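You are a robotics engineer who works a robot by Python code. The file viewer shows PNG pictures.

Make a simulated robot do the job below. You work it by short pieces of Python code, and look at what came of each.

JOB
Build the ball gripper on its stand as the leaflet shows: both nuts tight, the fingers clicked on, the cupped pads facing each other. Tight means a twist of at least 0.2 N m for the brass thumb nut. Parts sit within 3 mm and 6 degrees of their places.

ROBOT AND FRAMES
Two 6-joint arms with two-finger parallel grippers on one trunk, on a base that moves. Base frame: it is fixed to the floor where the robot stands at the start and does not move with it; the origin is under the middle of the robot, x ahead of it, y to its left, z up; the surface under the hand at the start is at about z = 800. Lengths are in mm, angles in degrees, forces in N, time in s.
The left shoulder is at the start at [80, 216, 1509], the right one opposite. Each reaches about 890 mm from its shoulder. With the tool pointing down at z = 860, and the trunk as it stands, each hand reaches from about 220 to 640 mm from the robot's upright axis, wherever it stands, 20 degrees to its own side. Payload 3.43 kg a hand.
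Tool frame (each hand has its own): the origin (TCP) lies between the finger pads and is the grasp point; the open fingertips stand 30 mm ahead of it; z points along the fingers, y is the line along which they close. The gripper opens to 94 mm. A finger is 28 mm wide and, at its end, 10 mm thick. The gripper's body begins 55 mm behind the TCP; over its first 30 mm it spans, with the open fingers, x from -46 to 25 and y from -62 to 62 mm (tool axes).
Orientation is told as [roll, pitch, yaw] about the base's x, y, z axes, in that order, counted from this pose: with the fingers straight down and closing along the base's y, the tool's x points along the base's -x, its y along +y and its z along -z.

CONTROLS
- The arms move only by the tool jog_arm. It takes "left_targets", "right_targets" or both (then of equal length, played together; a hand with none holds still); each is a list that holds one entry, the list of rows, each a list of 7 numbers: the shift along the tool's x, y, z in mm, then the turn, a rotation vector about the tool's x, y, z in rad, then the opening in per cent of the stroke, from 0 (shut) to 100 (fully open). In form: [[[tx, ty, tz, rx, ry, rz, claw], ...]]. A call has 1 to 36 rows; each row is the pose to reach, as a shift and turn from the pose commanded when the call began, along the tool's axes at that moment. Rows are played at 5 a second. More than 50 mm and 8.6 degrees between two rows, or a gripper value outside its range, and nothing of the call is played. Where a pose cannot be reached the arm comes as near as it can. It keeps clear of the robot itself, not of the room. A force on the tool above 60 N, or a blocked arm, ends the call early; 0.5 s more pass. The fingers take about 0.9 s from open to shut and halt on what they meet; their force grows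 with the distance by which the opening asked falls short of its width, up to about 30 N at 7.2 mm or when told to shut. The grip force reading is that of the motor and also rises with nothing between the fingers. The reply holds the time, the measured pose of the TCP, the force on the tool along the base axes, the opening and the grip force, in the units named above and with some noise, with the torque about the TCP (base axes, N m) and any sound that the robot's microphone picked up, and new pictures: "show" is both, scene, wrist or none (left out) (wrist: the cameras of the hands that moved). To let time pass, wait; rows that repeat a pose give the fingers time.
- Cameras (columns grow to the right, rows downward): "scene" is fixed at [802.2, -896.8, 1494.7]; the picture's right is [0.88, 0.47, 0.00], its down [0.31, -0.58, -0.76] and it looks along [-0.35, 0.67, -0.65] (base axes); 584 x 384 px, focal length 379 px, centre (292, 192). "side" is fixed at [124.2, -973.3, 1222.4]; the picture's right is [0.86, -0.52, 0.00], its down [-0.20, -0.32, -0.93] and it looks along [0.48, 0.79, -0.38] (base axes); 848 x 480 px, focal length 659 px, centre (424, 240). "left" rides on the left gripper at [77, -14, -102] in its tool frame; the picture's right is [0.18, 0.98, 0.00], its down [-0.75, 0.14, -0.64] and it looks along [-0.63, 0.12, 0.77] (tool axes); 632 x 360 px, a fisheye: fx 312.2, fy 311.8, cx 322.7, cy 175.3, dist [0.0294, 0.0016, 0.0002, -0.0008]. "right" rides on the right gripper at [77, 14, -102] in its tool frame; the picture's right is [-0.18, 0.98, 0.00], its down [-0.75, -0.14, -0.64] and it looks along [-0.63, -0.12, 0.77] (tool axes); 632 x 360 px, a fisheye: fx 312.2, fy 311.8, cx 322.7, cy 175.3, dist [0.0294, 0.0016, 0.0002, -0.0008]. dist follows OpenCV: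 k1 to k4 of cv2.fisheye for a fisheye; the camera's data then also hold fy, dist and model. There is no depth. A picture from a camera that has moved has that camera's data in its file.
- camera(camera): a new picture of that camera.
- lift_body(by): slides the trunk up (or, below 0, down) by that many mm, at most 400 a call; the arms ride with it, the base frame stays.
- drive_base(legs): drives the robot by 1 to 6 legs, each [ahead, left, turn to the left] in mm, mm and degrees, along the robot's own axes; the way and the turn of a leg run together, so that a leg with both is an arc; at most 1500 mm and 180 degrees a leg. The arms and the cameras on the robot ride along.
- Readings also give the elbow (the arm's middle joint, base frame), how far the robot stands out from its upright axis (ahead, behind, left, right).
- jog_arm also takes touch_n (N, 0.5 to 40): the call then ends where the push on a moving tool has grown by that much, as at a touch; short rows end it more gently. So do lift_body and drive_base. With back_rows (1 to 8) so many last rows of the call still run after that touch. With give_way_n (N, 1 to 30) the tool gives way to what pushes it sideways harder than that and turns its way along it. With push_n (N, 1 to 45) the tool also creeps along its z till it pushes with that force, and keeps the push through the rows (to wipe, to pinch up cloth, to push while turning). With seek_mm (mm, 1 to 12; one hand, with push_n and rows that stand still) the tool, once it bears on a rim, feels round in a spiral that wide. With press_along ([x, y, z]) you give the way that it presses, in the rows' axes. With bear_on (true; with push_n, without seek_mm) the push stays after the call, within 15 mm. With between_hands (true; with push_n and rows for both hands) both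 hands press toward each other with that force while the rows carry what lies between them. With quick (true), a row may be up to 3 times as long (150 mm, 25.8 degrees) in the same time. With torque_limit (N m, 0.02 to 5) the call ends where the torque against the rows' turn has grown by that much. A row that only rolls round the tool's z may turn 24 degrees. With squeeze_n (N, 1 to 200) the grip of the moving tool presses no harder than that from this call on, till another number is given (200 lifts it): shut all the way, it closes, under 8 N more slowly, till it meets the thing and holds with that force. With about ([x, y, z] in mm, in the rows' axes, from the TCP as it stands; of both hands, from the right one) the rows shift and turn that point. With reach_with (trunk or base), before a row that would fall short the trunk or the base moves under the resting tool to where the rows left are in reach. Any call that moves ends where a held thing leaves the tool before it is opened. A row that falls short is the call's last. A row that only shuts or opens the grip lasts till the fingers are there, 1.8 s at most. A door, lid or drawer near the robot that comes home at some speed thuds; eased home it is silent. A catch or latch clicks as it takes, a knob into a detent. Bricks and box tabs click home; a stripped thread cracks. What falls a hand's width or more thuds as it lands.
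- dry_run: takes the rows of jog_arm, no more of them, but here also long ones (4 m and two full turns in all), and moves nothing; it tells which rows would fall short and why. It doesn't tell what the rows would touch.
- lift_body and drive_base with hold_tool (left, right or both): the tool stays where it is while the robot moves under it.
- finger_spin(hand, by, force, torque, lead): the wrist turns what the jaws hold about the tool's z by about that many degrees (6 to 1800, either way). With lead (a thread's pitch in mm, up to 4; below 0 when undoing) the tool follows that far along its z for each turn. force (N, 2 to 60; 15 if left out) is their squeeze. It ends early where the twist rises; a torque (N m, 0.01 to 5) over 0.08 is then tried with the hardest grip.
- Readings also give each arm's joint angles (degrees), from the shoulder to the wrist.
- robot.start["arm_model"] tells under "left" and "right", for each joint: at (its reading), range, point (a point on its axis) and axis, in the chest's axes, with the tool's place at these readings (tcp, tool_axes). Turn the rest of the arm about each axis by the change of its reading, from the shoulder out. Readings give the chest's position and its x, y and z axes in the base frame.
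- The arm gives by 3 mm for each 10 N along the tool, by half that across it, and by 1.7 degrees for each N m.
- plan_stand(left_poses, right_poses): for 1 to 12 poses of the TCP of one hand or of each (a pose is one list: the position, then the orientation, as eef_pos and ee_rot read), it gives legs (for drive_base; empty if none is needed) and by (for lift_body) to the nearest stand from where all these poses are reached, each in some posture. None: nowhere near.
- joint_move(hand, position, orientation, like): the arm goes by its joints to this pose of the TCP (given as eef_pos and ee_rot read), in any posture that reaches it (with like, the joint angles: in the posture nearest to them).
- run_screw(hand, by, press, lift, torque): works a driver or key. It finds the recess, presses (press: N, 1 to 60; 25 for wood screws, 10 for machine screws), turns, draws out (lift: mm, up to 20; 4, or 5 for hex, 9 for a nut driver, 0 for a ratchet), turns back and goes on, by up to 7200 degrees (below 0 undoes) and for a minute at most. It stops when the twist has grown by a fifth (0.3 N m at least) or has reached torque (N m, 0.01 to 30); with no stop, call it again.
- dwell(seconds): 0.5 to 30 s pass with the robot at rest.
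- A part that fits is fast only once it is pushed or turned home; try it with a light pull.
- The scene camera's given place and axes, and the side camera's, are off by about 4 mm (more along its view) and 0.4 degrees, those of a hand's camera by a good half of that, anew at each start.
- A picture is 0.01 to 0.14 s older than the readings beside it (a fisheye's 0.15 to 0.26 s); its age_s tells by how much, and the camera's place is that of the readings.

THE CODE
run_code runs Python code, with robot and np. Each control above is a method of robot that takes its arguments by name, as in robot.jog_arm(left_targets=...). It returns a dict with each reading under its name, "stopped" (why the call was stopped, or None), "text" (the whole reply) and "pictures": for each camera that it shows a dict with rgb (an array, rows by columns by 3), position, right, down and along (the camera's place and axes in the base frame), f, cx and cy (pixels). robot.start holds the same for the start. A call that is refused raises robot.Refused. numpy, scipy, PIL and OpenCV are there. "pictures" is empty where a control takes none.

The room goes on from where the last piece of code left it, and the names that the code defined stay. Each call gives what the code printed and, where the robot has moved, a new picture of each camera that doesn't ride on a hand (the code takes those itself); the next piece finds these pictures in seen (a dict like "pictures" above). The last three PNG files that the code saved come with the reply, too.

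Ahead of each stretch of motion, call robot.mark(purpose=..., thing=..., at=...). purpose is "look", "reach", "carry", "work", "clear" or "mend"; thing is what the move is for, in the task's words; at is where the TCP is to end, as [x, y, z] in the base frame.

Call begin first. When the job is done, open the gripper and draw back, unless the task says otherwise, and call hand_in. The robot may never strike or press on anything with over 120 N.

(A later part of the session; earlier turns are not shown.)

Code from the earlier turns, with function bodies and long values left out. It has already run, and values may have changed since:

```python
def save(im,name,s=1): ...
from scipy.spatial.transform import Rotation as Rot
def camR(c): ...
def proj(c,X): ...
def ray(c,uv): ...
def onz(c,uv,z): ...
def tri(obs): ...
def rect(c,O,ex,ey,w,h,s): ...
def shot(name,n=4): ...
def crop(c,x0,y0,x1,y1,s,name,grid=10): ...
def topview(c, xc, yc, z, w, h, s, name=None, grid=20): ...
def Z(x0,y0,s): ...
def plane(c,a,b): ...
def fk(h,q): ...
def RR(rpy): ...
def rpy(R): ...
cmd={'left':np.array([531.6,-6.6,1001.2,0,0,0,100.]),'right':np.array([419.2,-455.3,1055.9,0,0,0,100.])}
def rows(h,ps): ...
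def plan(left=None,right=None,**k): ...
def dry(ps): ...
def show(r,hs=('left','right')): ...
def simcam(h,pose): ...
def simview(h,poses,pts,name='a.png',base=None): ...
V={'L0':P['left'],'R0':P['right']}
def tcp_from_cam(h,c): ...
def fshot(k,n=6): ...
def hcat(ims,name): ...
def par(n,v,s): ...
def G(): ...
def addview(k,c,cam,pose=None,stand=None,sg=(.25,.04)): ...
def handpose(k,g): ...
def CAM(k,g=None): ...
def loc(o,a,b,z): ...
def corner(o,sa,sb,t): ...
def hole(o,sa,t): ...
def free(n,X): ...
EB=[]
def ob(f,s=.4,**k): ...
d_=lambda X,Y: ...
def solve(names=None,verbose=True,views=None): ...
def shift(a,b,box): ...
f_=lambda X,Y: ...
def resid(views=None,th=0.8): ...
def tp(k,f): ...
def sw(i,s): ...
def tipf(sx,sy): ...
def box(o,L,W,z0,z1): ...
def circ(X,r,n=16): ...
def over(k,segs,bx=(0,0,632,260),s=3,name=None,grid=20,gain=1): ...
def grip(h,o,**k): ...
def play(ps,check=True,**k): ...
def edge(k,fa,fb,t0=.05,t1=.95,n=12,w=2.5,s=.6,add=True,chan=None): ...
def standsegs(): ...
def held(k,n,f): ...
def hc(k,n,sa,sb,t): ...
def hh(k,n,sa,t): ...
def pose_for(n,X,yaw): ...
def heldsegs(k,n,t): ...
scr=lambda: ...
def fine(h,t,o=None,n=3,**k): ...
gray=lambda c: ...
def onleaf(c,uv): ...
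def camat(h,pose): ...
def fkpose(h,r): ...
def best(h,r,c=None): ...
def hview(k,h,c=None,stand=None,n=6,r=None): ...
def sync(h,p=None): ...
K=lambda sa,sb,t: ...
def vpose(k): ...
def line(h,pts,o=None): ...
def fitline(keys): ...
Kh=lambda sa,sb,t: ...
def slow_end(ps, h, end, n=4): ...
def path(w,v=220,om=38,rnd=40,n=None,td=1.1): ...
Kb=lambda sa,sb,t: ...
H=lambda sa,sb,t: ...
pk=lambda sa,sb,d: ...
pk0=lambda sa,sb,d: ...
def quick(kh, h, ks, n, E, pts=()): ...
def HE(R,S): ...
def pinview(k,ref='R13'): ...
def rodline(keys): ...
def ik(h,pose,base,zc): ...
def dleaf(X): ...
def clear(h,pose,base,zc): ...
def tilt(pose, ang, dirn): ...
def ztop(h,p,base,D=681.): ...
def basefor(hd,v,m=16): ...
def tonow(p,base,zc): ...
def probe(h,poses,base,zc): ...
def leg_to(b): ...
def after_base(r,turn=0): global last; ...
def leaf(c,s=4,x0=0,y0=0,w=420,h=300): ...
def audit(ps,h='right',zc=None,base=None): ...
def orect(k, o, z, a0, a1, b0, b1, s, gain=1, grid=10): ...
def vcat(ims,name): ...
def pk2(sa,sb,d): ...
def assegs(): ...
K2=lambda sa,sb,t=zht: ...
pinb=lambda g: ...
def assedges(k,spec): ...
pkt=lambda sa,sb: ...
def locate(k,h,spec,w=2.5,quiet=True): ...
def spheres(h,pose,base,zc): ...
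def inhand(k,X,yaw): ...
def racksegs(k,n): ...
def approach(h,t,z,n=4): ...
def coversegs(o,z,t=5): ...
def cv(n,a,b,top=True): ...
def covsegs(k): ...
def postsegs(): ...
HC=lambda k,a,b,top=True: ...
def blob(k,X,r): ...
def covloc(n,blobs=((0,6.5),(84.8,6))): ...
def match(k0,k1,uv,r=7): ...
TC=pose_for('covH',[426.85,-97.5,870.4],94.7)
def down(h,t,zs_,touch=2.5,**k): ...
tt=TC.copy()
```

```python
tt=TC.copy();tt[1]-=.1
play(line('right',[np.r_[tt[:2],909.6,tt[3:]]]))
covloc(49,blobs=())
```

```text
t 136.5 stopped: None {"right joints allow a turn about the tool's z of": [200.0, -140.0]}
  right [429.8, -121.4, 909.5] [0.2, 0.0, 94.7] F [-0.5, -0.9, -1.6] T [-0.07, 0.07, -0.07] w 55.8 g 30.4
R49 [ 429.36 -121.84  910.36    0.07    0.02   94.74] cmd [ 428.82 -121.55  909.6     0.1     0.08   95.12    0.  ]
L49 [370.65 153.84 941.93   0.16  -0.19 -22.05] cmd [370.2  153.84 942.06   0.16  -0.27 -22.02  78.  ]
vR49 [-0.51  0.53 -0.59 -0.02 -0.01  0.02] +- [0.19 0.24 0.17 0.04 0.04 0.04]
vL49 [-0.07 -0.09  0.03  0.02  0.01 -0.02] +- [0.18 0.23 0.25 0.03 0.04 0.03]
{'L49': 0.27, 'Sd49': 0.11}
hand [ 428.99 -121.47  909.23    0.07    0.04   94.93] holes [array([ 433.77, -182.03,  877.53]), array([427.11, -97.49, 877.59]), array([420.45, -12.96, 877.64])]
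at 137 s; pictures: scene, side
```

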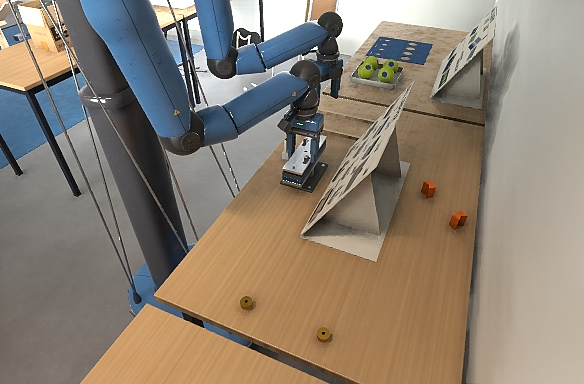

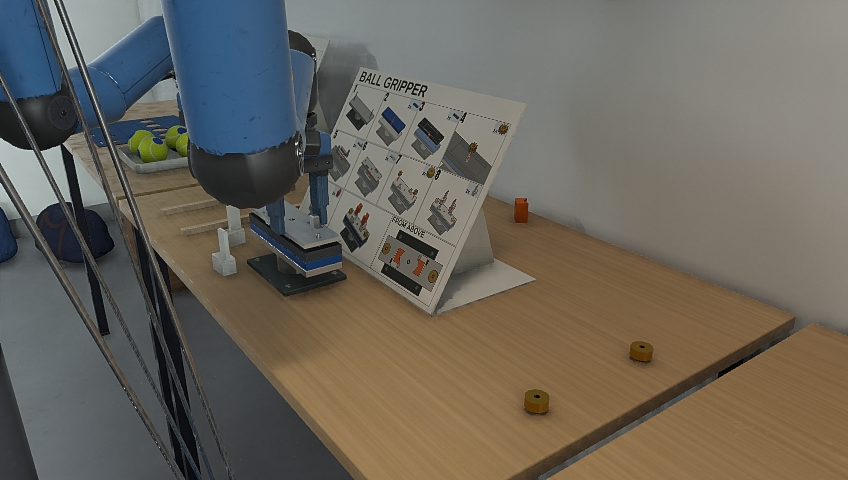

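```python
tt=cmd['right'][:6].copy();tt[0]-=.25;tt[1]-=.1
down('right',tt,(908.3,907,905.5,904,902.5,901.3,900.5),touch=3.5)
covloc(50,blobs=())
hcat([over('R50',covsegs('R50'),(220,0,420,220),4,grid=10,gain=1.3),over('Sd50',[],(240,190,350,290),8,grid=10,gain=1.5)],'a31.png')
```

```text
t 137.9 stopped: stopped in row 4 (right hand): the force on the tool changed by as much as was asked; the commanded pose now lies on the row's line, as far along as the tool got {"right joints allow a turn about the tool's z of": [200.0, -140.0], 'stopped in row 4 (right hand)': "the force on the tool changed by as much as was asked; the commanded pose now lies on the row's line, as far along as the tool got"}
  right [428.7, -122.5, 909.1] [0.1, 0.0, 94.8] F [0.3, 0.6, -1.9] T [-0.02, 0.0, -0.03] w 55.8 g 30.9
R50 [ 428.58 -122.75  908.15    0.01    0.03   94.87] cmd [ 428.7 -122.5  909.1    0.1    0.    94.8    0. ]
L50 [370.95 153.71 941.81   0.16  -0.18 -22.05] cmd [370.2  153.84 942.06   0.16  -0.27 -22.02  78.  ]
vR50 [-0.21  0.79 -0.36 -0.02 -0.    0.  ] +- [0.19 0.24 0.17 0.04 0.04 0.04]
vL50 [-0.22  0.01 -0.07  0.02  0.01 -0.01] +- [0.18 0.23 0.26 0.03 0.04 0.03]
{'L50': 0.38, 'Sd50': 0.24}
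hand [ 428.51 -122.12  907.26    0.01    0.05   95.04] holes [array([ 433.45, -182.67,  875.57]), array([426.62, -98.15, 875.61]), array([419.79, -13.62, 875.66])]
at 138 s; pictures: scene, side, a31.png
```

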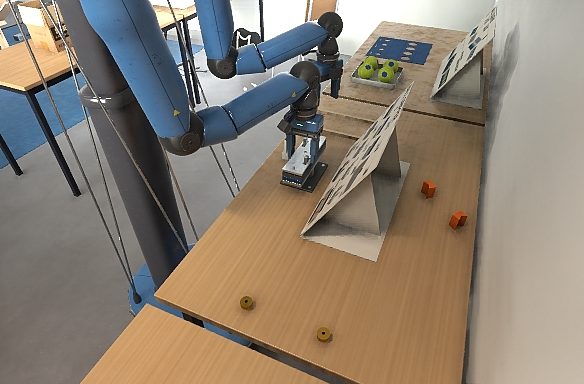

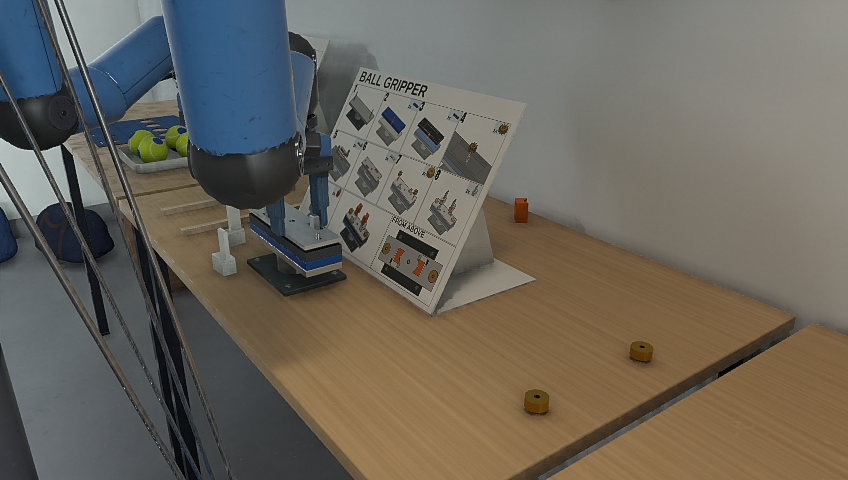

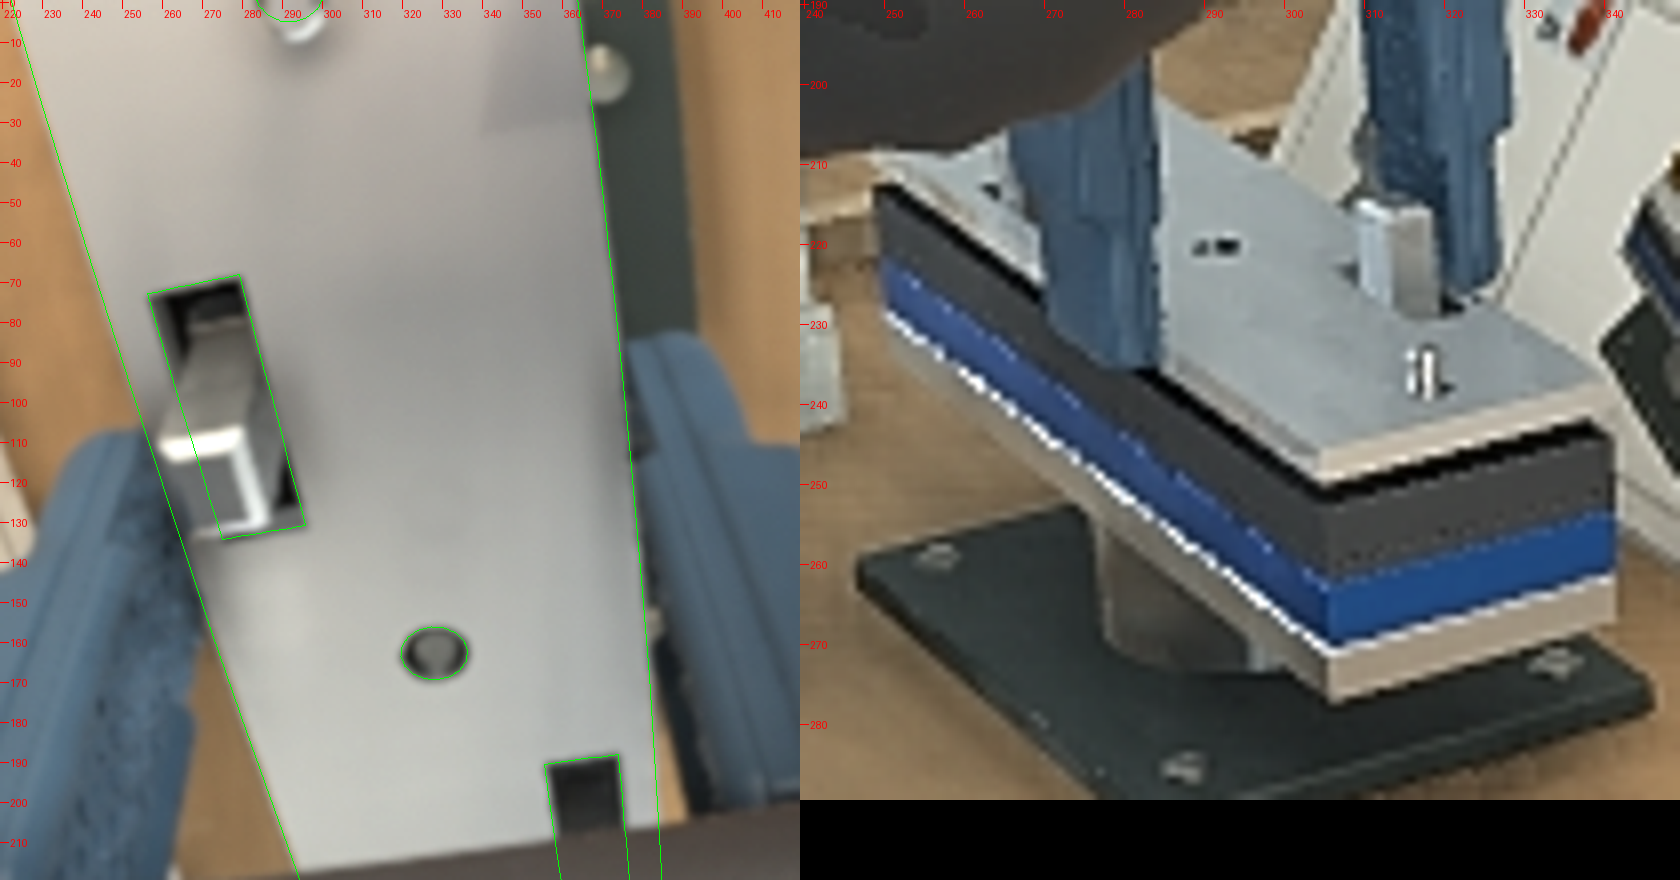

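```python
p=cmd['right'][:6].copy()
pts=[p+np.array([dx,dy,dz,0,0,-.05]) for dx,dy,dz in [(.2,.6,-.2),(.25,.7,-.8),(.25,.7,-1.6),(.25,.7,-2.5),(.25,.7,-3.6),(.25,.7,-4.8),(.25,.7,-5.8),(.25,.7,-6.5)]]
play(line('right',pts),touch_n=5)
covloc(51,blobs=())
hcat([over('R51',covsegs('R51'),(220,0,420,220),4,grid=10,gain=1.3),over('Sd51',[],(240,190,350,290),8,grid=10,gain=1.5)],'a32.png')
```

```text
t 139.7 stopped: stopped in row 6 (right hand): the force on the tool changed by as much as was asked; the commanded pose now lies on the row's line, as far along as the tool got {"right joints allow a turn about the tool's z of": [200.0, -140.0], 'stopped in row 6 (right hand)': "the force on the tool changed by as much as was asked; the commanded pose now lies on the row's line, as far along as the tool got"}
  right [430.0, -121.2, 907.0] [0.2, 0.6, 94.9] F [-0.3, 0.7, -0.8] T [-0.04, -0.01, -0.01] w 55.8 g 29.7
R51 [ 428.58 -121.33  906.67    0.19    0.56   94.88] cmd [ 430.  -121.2  907.     0.2    0.6   94.9    0. ]
L51 [370.77 153.95 941.78   0.13  -0.19 -22.05] cmd [370.2  153.84 942.06   0.16  -0.27 -22.02  78.  ]
vR51 [-0.89  0.26  0.68 -0.03 -0.    0.04] +- [0.2  0.33 0.21 0.04 0.04 0.04]
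vL51 [-0.02 -0.08 -0.07  0.02  0.02 -0.01] +- [0.18 0.23 0.26 0.03 0.04 0.03]
{'L51': 0.53, 'Sd51': 0.36}
hand [ 427.84 -121.23  906.82    0.19    0.59   95.08] holes [array([ 432.74, -182.08,  875.7 ]), array([425.85, -97.56, 874.95]), array([418.97, -13.04, 874.2 ])]
at 140 s; pictures: scene, side, a32.png
```

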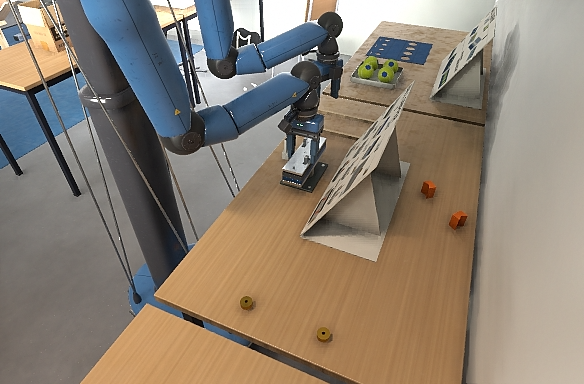

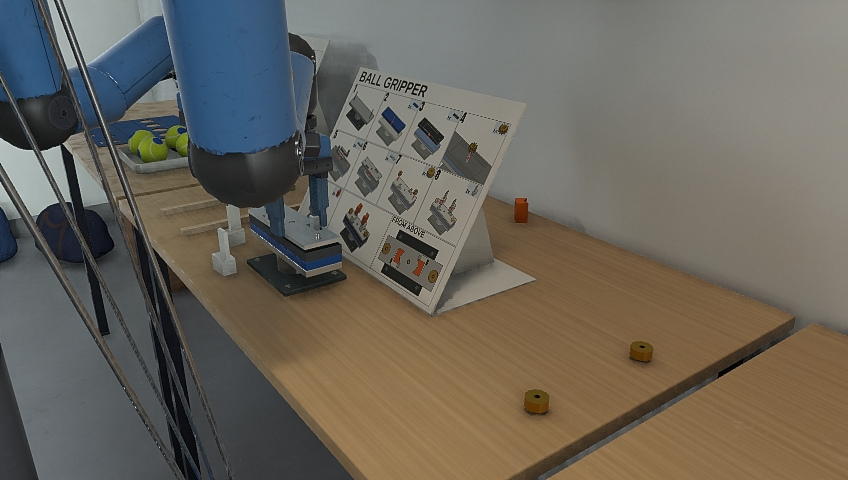

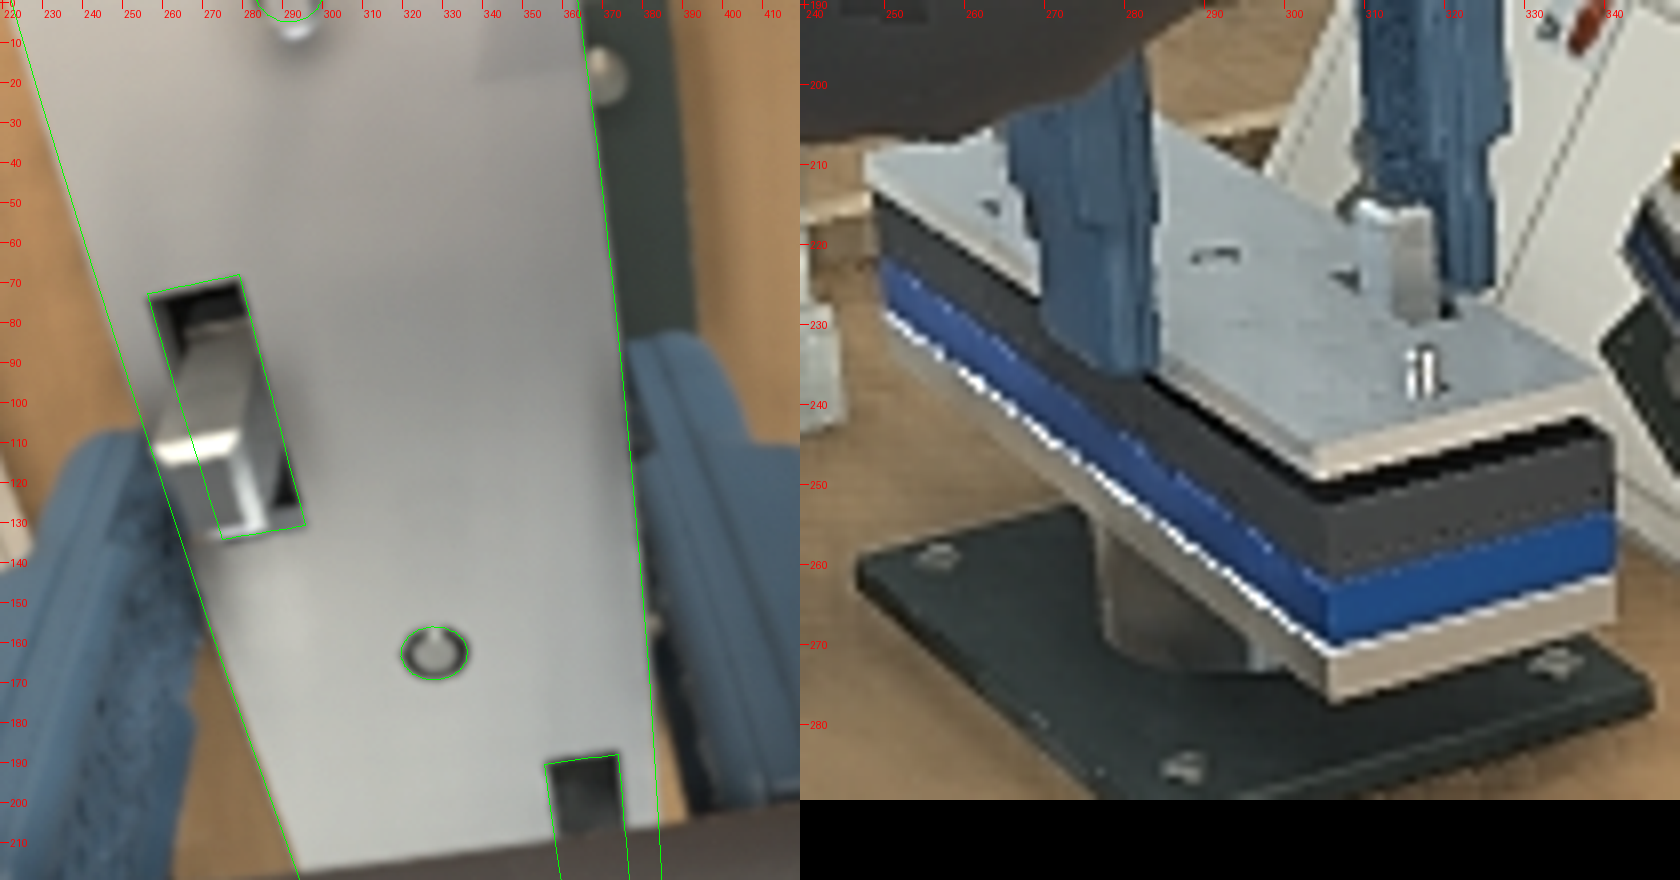

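```python
def rsegs(k):
    g=G();S=covsegs(k);h=HC(k,-84.8,0)(g);S+=circ(np.r_[h[:2],889],2.5);h=HC(k,0,0)(g);S+=circ(np.r_[h[:2],879.7],3.2);return S
vcat([hcat([over(k,rsegs(k),(275,0,310,20),14,grid=5) for k in ('R49','R50','R51')]),hcat([over(k,rsegs(k),(310,150,345,175),14,grid=5) for k in ('R49','R50','R51')])],'a33.png')
over('L51',covsegs('R51')+assegs(),(20,130,170,250),8,'a34.png',grid=10,gain=1.3)
```

```text
Traceback (most recent call last):
  File "code101", line 3, in <module>
    vcat([hcat([over(k,rsegs(k),(275,0,310,20),14,grid=5) for k in ('R49','R50','R51')]),hcat([over(k,rsegs(k),(310,150,345,175),14,grid=5) for k in ('R49','R50','R51')])],'a33.png')
          ~~~~^^^^^^^^^^^^^^^^^^^^^^^^^^^^^^^^^^^^^^^^^^^^^^^^^^^^^^^^^^^^^^^^^^^^^^^^^^
TypeError: hcat() missing 1 required positional argument: 'name'
at 140 s; pictures: none, as the robot has not moved
```

```python
hcat([over(k,rsegs(k),(275,0,310,20),14,grid=5) for k in ('R49','R50','R51')],'a33.png')
hcat([over(k,rsegs(k),(310,150,345,175),14,grid=5) for k in ('R49','R50','R51')],'a33b.png')
over('L51',covsegs('R51')+assegs(),(20,130,170,250),8,'a34.png',grid=10,gain=1.3)
```

```text
at 140 s; pictures: a33.png, a33b.png, a34.png
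```

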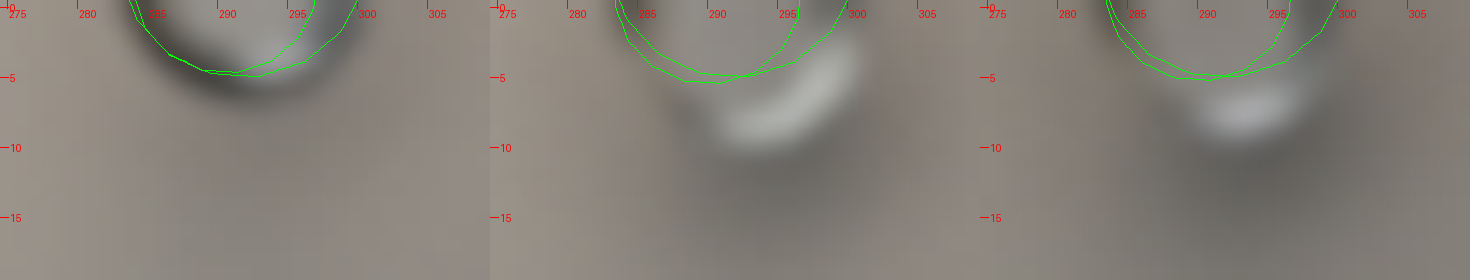

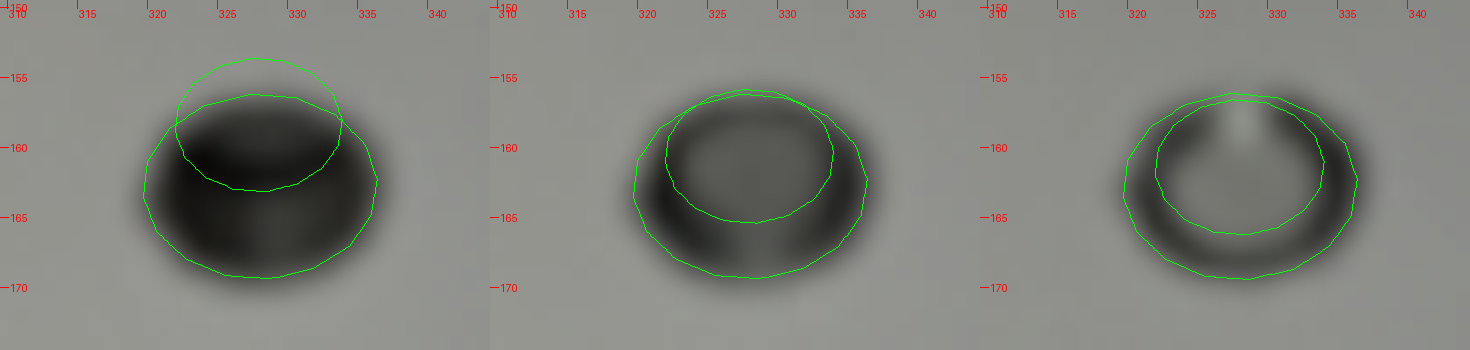

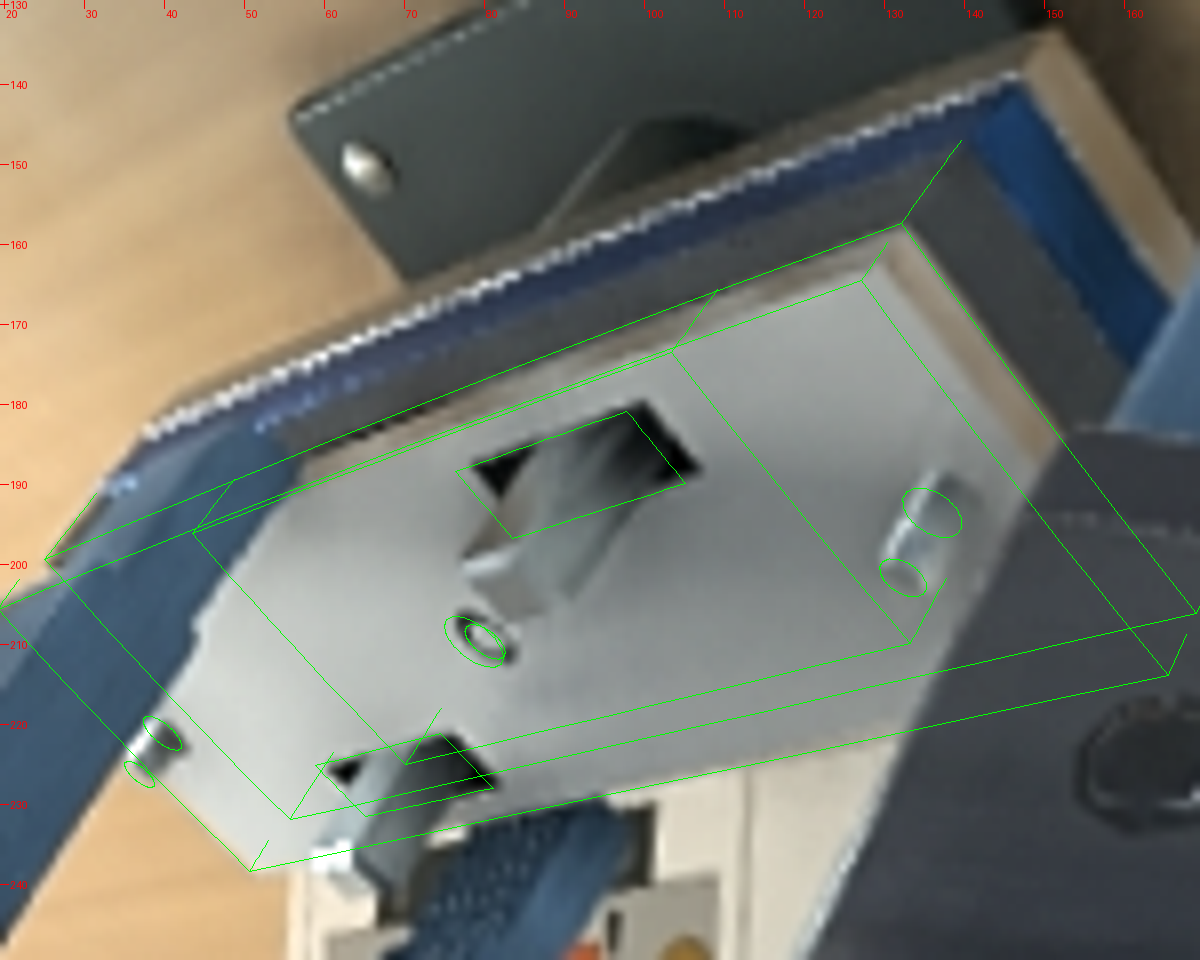

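```python
EB[:]=[e_ for e_ in EB if e_[0] not in ('L51','Sd51')]
covH_old=G()['covH'].copy();par('covH',covH_old,[.2,.05,.3,.05,1.5,.03]);k='R51'
ob(HC(k,0,0),L51=(79.7,209.1),R51=(327.9,162.9));ob(HC(k,97.6,27.87),L51=(130,162.3));ob(HC(k,22.3,22.7),s=.6,L51=(77.8,187.8));ob(HC(k,55.4,22.7),s=.6,L51=(99.5,179.6));ob(HC(k,55.4,12.1),s=.6,L51=(107.3,188.2));ob(HC(k,-22.3,-22.7),s=.6,L51=(82,227.5))
solve(['covH','vR51','vL51'],verbose=[],views=['R51','L51','Sd51'])
L,Sd='L51','Sd51'
edge(L,HC(k,-97.6,-27.87),HC(k,97.6,-27.87),.02,.12,4,w=2);edge(L,HC(k,-97.6,-27.87),HC(k,97.6,-27.87),.64,.76,4,w=2)
edge(L,HC(k,-97.6,27.87,False),HC(k,97.6,27.87,False),.5,.98,8,w=2);edge(L,HC(k,97.6,27.87,False),HC(k,97.6,-27.87,False),.05,.45,5,w=2);edge(L,HC(k,-97.6,27.87),HC(k,-97.6,-27.87),.8,.97,3,w=2)
edge(Sd,HC(k,-97.6,-27.87),HC(k,-97.6,27.87),.1,.9,8,w=1.5);edge(Sd,HC(k,-97.6,-27.87,False),HC(k,-97.6,27.87,False),.2,.95,8,w=1.5);edge(Sd,HC(k,-97.6,27.87,False),HC(k,97.6,27.87,False),.02,.28,6,w=1.5);edge(Sd,HC(k,-97.6,27.87,False),HC(k,97.6,27.87,False),.65,.98,6,w=1.5)
solve(['covH','vR51','vL51'],verbose=['covH','vR51','vL51'],views=['R51','L51','Sd51'])
g=G();print(sync('right',vpose(k)),[HC(k,a,0,False)(g) for a in (-84.8,0,84.8)])
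over('L51',covsegs('R51')+assegs(),(20,130,170,250),8,'a35.png',grid=10,gain=1.3)
hcat([over('R38',assegs(),(215,65,255,100),14,grid=5,gain=2),over('R41',assegs(),(190,75,240,125),10,grid=5,gain=2)],'a36.png')
```

```text
{'L51': 0.18, 'R51': 0.16}
L51 edge [-0.7 -0.4  1.  -1.6] 2
L51 edge [ 0.9  1.4 -0.6] 2
L51 edge [ 0.   0.1 -0.4 -0.2 -0.3  0.  -0.3 -0.2] 8
L51 edge [ 0.  -0.1 -0.1 -0.1 -0.2] 5
L51 edge [-1.2 -1.1 -1.2] 3
Sd51 edge [-0.5 -0.6 -0.6 -0.6 -0.6 -0.6 -0.6 -0.6] 8
Sd51 edge [-0.7 -0.8 -0.8 -0.8 -0.8 -0.8 -0.8 -0.8] 8
Sd51 edge [-0.3 -0.4 -0.2 -0.2 -0.1 -0.1] 6
Sd51 edge [0.4 0.5 0.6 0.6 0.7 0.9] 6
covH [ 24.16  -0.23 -31.95  -0.1    1.05  -0.42] +- [0.16 0.05 0.2  0.05 0.13 0.03]
vR51 [-0.23  0.24 -0.48 -0.    0.    0.01] +- [0.19 0.28 0.23 0.04 0.04 0.04]
vL51 [-0.11 -0.07 -0.01  0.02  0.01 -0.01] +- [0.18 0.22 0.25 0.03 0.04 0.03]
{'L51': 0.27, 'R51': 0.16, 'Sd51': 0.27}
[ 428.49 -121.25  905.66    0.19    0.56   95.05] [array([ 433.37, -181.98,  875.86]), array([426.52, -97.49, 873.47]), array([419.67, -13.  , 871.08])]
at 140 s; pictures: a35.png, a36.png
```

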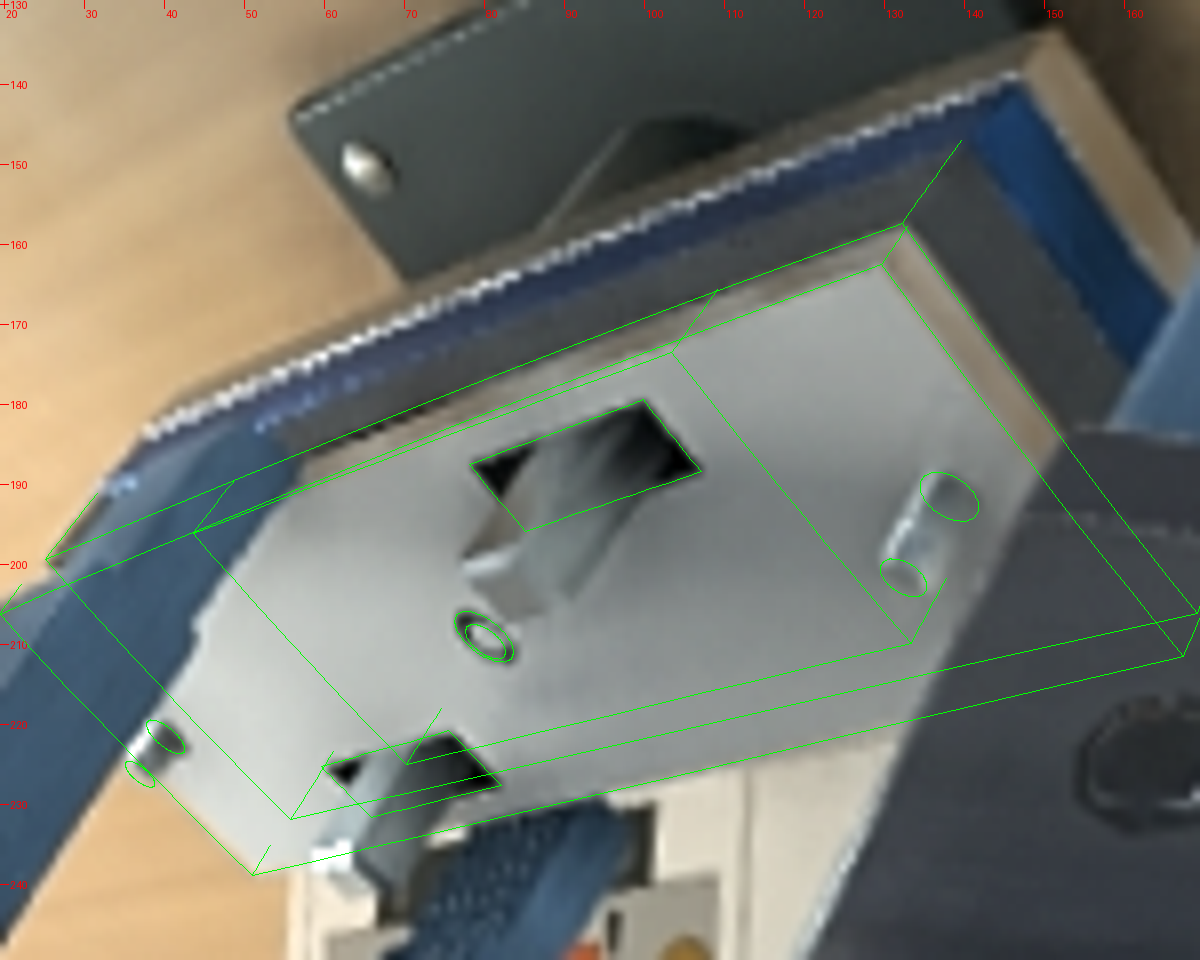

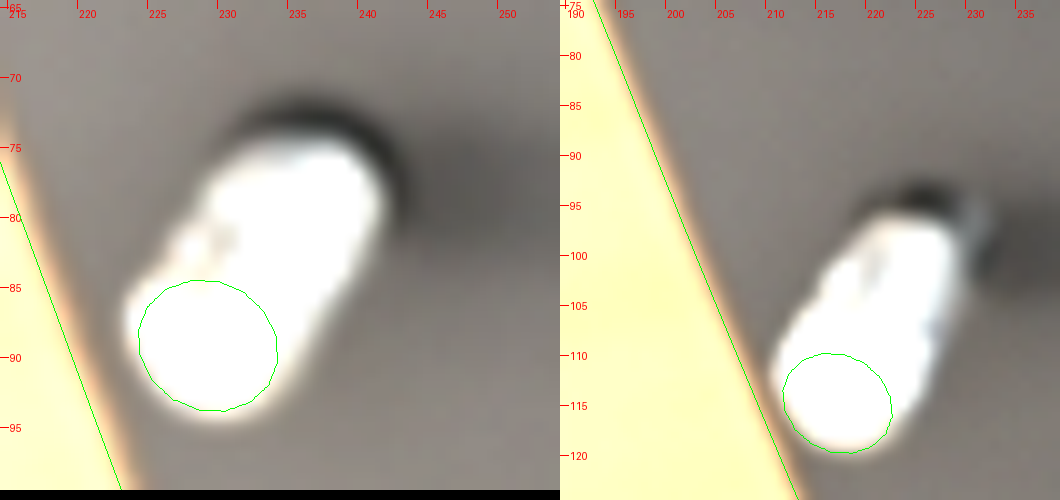

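```python
def about(pose,P,rv):
    Rr=Rot.from_rotvec(np.radians(rv)).as_matrix();e=rpy(Rr@RR(pose[3:6]));e[2]+=360*np.round((pose[5]-e[2])/360)
    return np.r_[P+Rr@(np.array(pose[:3])-P),e]
P0=HC('R51',84.8,0,False)(G());bdir=np.array([-np.sin(np.radians(94.6)),np.cos(np.radians(94.6)),0]);p=cmd['right'][:6].copy()
pts=[about(p,P0,-1.6*f*bdir+np.array([0,0,np.degrees(l/170)]))+np.array([0,0,dz,0,0,0]) for f,l,dz in [(.05,-.35,0),(.15,-.65,0),(.25,-.9,0),(.35,-1.0,0),(.55,-.85,0),(.8,-.7,-.2),(1,-.7,-.6),(1,-.7,-.9)]]
print(np.array(pts))
play(line('right',pts),touch_n=6)
print(best('right',last))
hcat([crop(shot('left',3)['rgb'],20,130,170,250,6,None,10),crop(shot('side',3)['rgb'],240,190,350,290,7,None,10)],'a37.png')
```

```text
[[ 428.28 -121.31  905.5     0.19    0.48   94.93]
 [ 428.09 -121.42  905.2     0.19    0.32   94.83]
 [ 427.94 -121.53  904.9     0.19    0.16   94.75]
 [ 427.88 -121.63  904.59    0.19    0.     94.71]
 [ 427.99 -121.81  903.98    0.19   -0.32   94.77]
 [ 428.11 -122.03  903.02    0.19   -0.72   94.82]
 [ 428.12 -122.2   902.01    0.18   -1.04   94.82]
 [ 428.12 -122.2   901.71    0.18   -1.04   94.82]]
t 141.5 stopped: None {"right joints allow a turn about the tool's z of": [200.0, -140.0]}
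  right [429.2, -123.2, 903.6] [0.0, -1.2, 94.8] F [-1.6, -0.3, 1.1] T [-0.24, -0.03, -0.04] w 55.8 g 29.9
[ 427.82 -122.93  903.45    0.06   -1.13   94.82]
at 142 s; pictures: scene, side, a37.png
```

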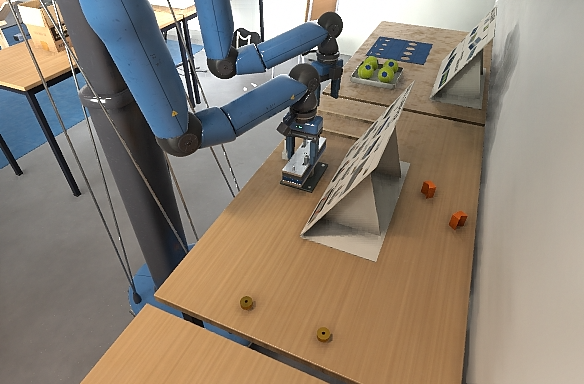

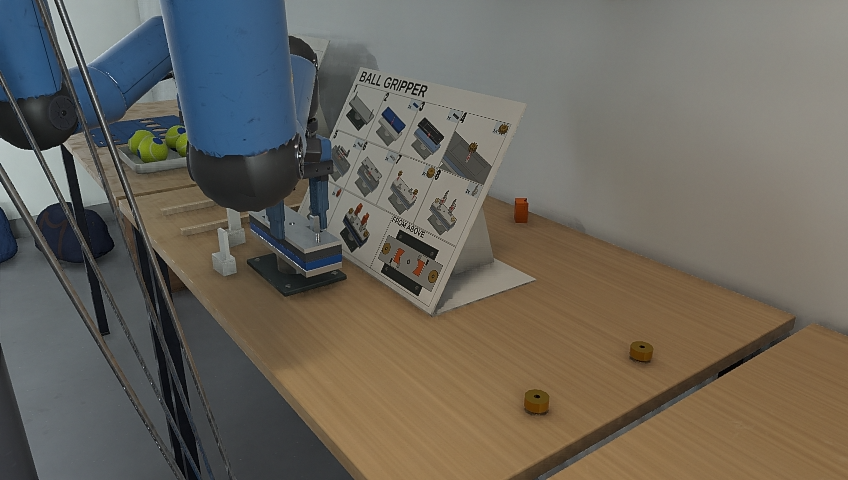

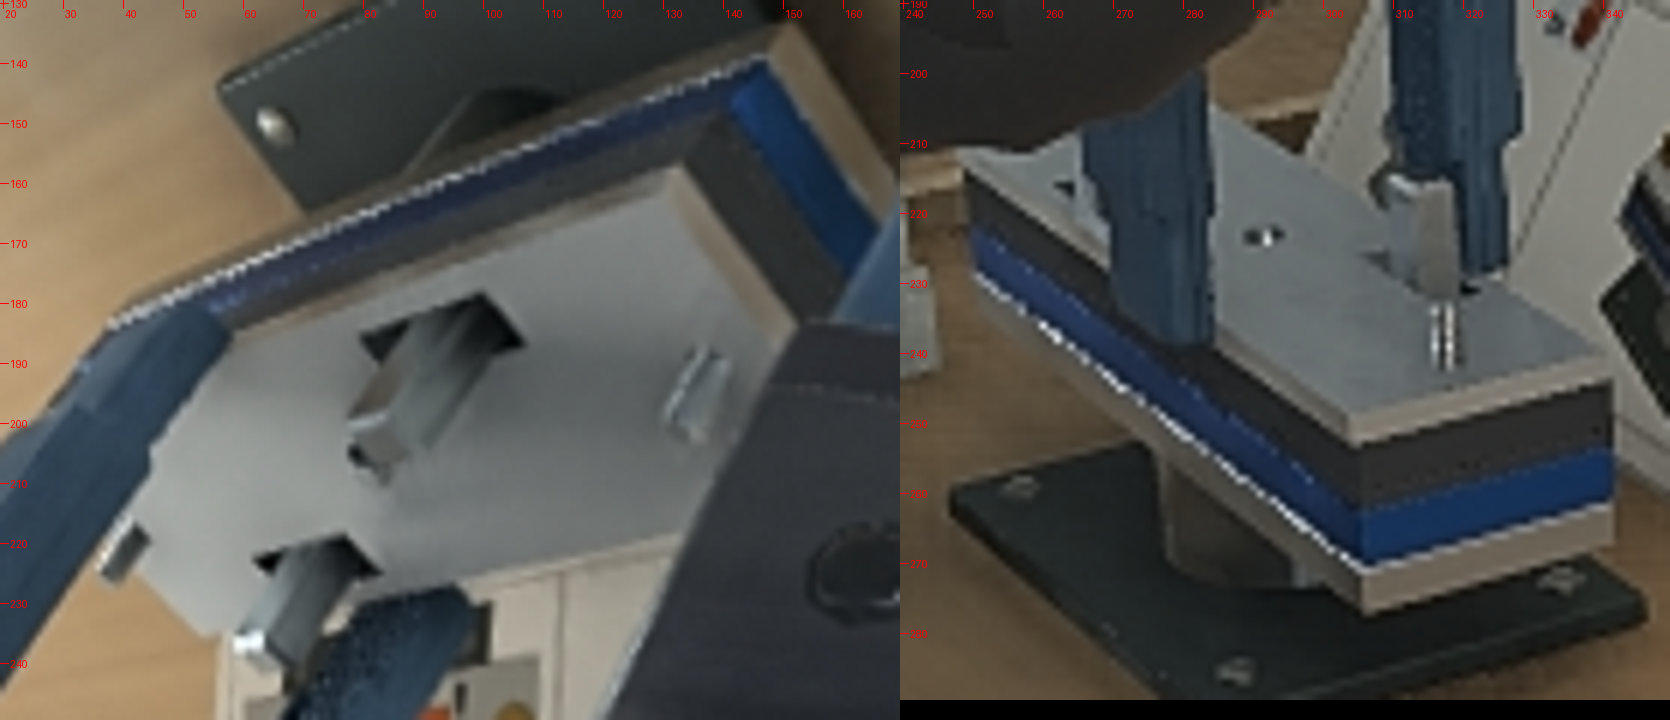

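```python
robot.mark(purpose='clear',thing='grey cover',at=[429.,-123.,945.])
grip('right',76,check=False)
addview('Sc52',fshot('scene'),'scene');addview('Sd52',fshot('side'),'side')
g=G()
ns=lambda n:circ(g[n],13)+circ(np.r_[g[n][:2],801],13)+circ(g[n],3)
hcat([over('Sd52',[],(515,380,560,425),12,gain=1.6,grid=10),over('Sd52',ns('nut1'),(515,380,560,425),12,gain=1.6,grid=10),over('Sd52',ns('nut2'),(620,330,665,375),12,gain=1.6,grid=10)],'a38.png')
hcat([crop(shot('left',3)['rgb'],20,130,170,250,6,None,10),over('Sd52',[],(240,190,350,290),7,gain=1.4)],'a39.png')
print([k for k in V][:80])
```

```text
t 142.6 stopped: None {'left_mean force': [0.08, 0.06, -0.32], 'right_mean force': [0.04, -0.2, 0.53], "right joints allow a turn about the tool's z of": [200.0, -140.0]}
  right [429.1, -121.9, 903.5] [0.2, -1.4, 94.8] F [0.3, 0.3, 0.0] T [-0.02, -0.03, -0.03] w 71.7 g 0.1
['L0', 'R0', 'L1', 'R1', 'C0', 'S0', 'C1', 'S1', 'R2', 'L2', 'S2', 'C2', 'R3', 'L3', 'S3', 'R4', 'R5', 'R6', 'S6', 'C6', 'R7', 'S7', 'C7', 'R8', 'S8', 'C8', '_', 'R9', 'R10', 'S10', 'R11', 'L11', 'S11', 'R12', 'L12', 'R13', 'L13', 'S13', 'C13', 'L14', 'R14', 'S14', 'L15', 'R15', 'S15', 'C15', 'L16', 'R16', 'S16', 'L17', 'R17', 'S17', 'L18', 'R18', 'S18', 'C20', 'S20', 'R20', 'R21', 'C21', 'S21', 'R22', 'R23', 'R24', 'R25', 'R26', 'L26', 'S26', 'R27', 'R28', 'R29', 'L29', 'R30', 'R31', 'L31', 'R32', 'R33', 'L33', 'R34', 'L34']
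at 143 s; pictures: scene, side, a38.png, a39.png
```

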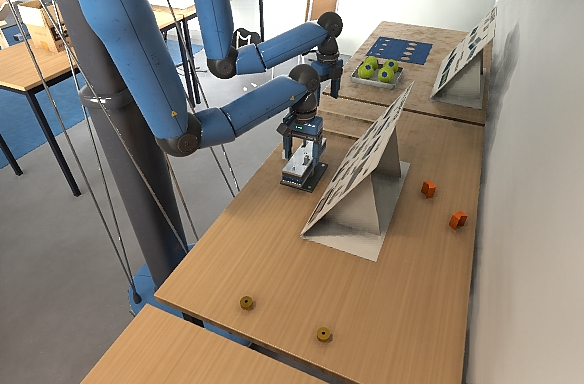

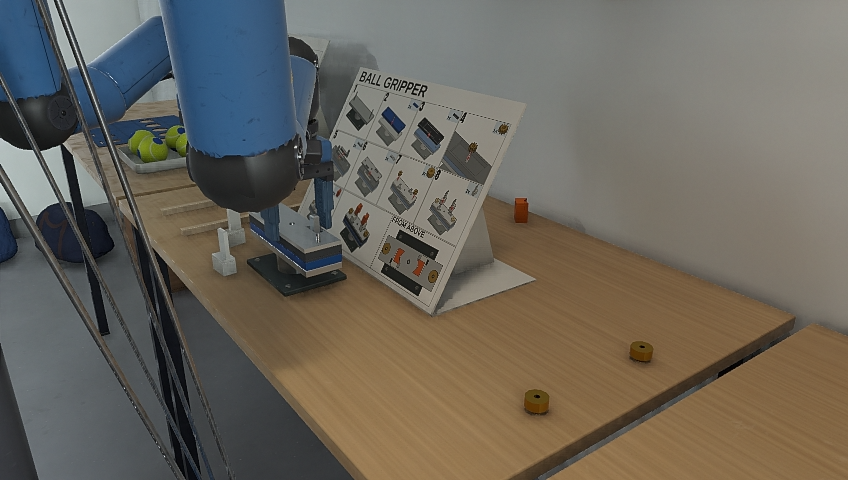

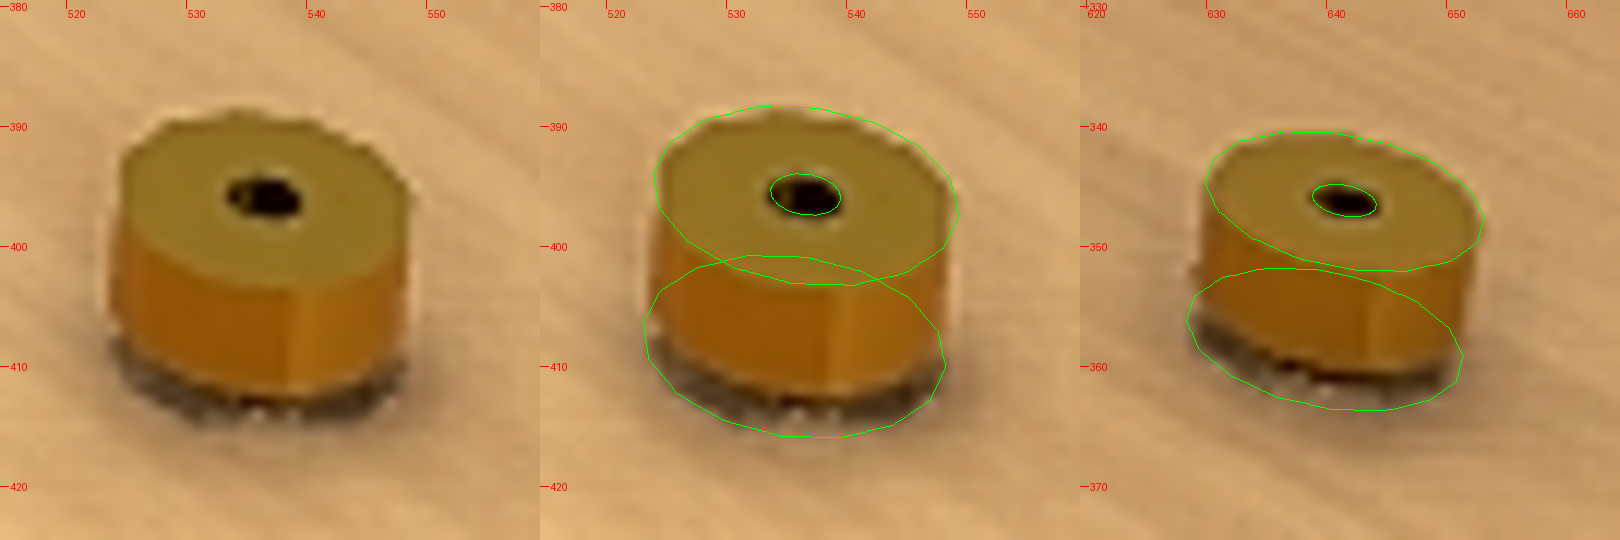

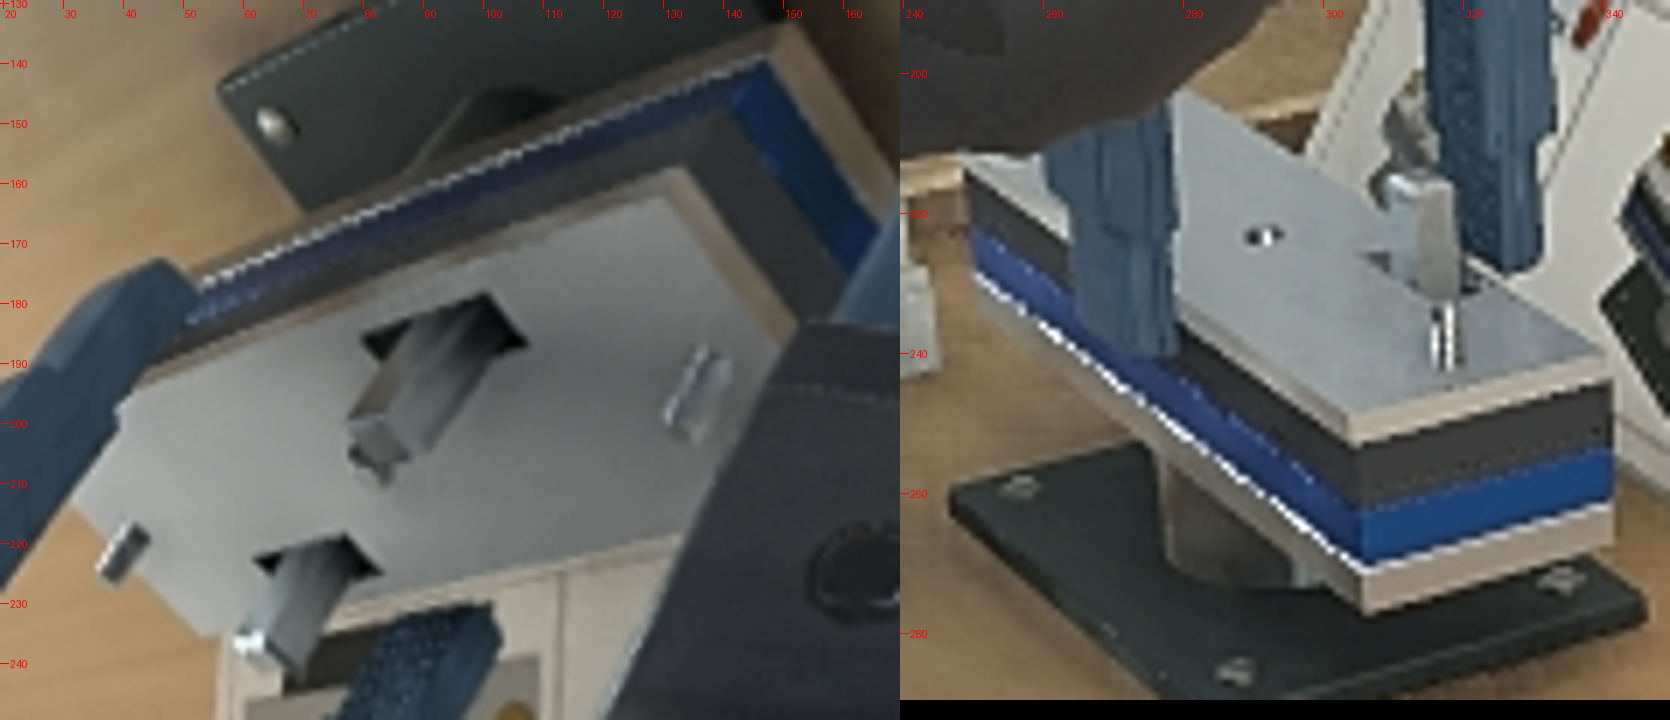

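```python
sync('right');p=cmd['right'];n1=G()['nut1']
ps=plan(right=[[p[0],p[1]-3,942,0,0,94.7,76],[445,-330,940,0,0,92,55],[n1[0],n1[1],890,0,0,90,44],[n1[0],n1[1],860,0,0,90,44]],rnd=[14,90,22])
print(ps['right'].round(0));audit(ps)
robot.mark(purpose='reach',thing='first brass thumb nut',at=[float(n1[0]),float(n1[1]),834.])
play(ps)
hview('R53','right',stand='B2b')
fr=[n1[0],n1[1],90]
hcat([orect('R53',fr,816.6,-25,25,-25,25,16,1.4,5),over('R53',ns('nut1'),(230,30,410,190),5)],'a40.png')
```

```text
[[ 428. -123.  907.    0.   -1.   95.   76.]
 [ 428. -125.  928.    0.   -1.   95.   76.]
 [ 431. -157.  942.    0.    0.   94.   73.]
 [ 434. -201.  941.    0.    0.   94.   68.]
 [ 438. -244.  941.    0.    0.   93.   64.]
 [ 443. -288.  939.    0.    0.   93.   60.]
 [ 451. -331.  935.    0.    0.   92.   56.]
 [ 461. -373.  929.    0.    0.   92.   53.]
 [ 473. -415.  921.    0.    0.   91.   51.]
 [ 486. -455.  911.    0.    0.   91.   49.]
 [ 500. -496.  902.    0.    0.   90.   47.]
 [ 511. -532.  894.    0.    0.   90.   45.]
 [ 517. -548.  876.    0.    0.   90.   44.]
 [ 517. -549.  864.    0.    0.   90.   44.]
 [ 517. -549.  860.    0.    0.   90.   44.]
 [ 517. -549.  860.    0.    0.   90.   44.]]
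16 [(66, 473, 100, -102), (77, 473, 103, -107), (84, 471, 109, -110), (86, 469, 115, -111), (87, 467, 120, -111), (87, 468, 124, -110), (83, 472, 126, -108), (85, 479, 126, -106), (101, 488, 125, -105), (127, 498, 123, -103), (157, 508, 119, -102), (181, 517, 115, -101), (190, 521, 111, -98), (189, 521, 109, -96), (188, 521, 108, -96), (188, 521, 108, -96)]
every row is in reach
t 146.0 stopped: None {"right joints allow a turn about the tool's z of": [280.0, -60.0]}
  right [520.8, -548.6, 858.3] [0.1, -0.2, 90.3] F [0.3, -0.8, -0.4] T [-0.02, -0.02, 0.0] w 42.9 g 0.0
R53 [ 519.01 -548.84  858.29    0.12   -0.22   90.21] cmd [ 517.18 -549.01  860.      0.      0.     90.     44.  ]
at 146 s; pictures: scene, side, a40.png
```

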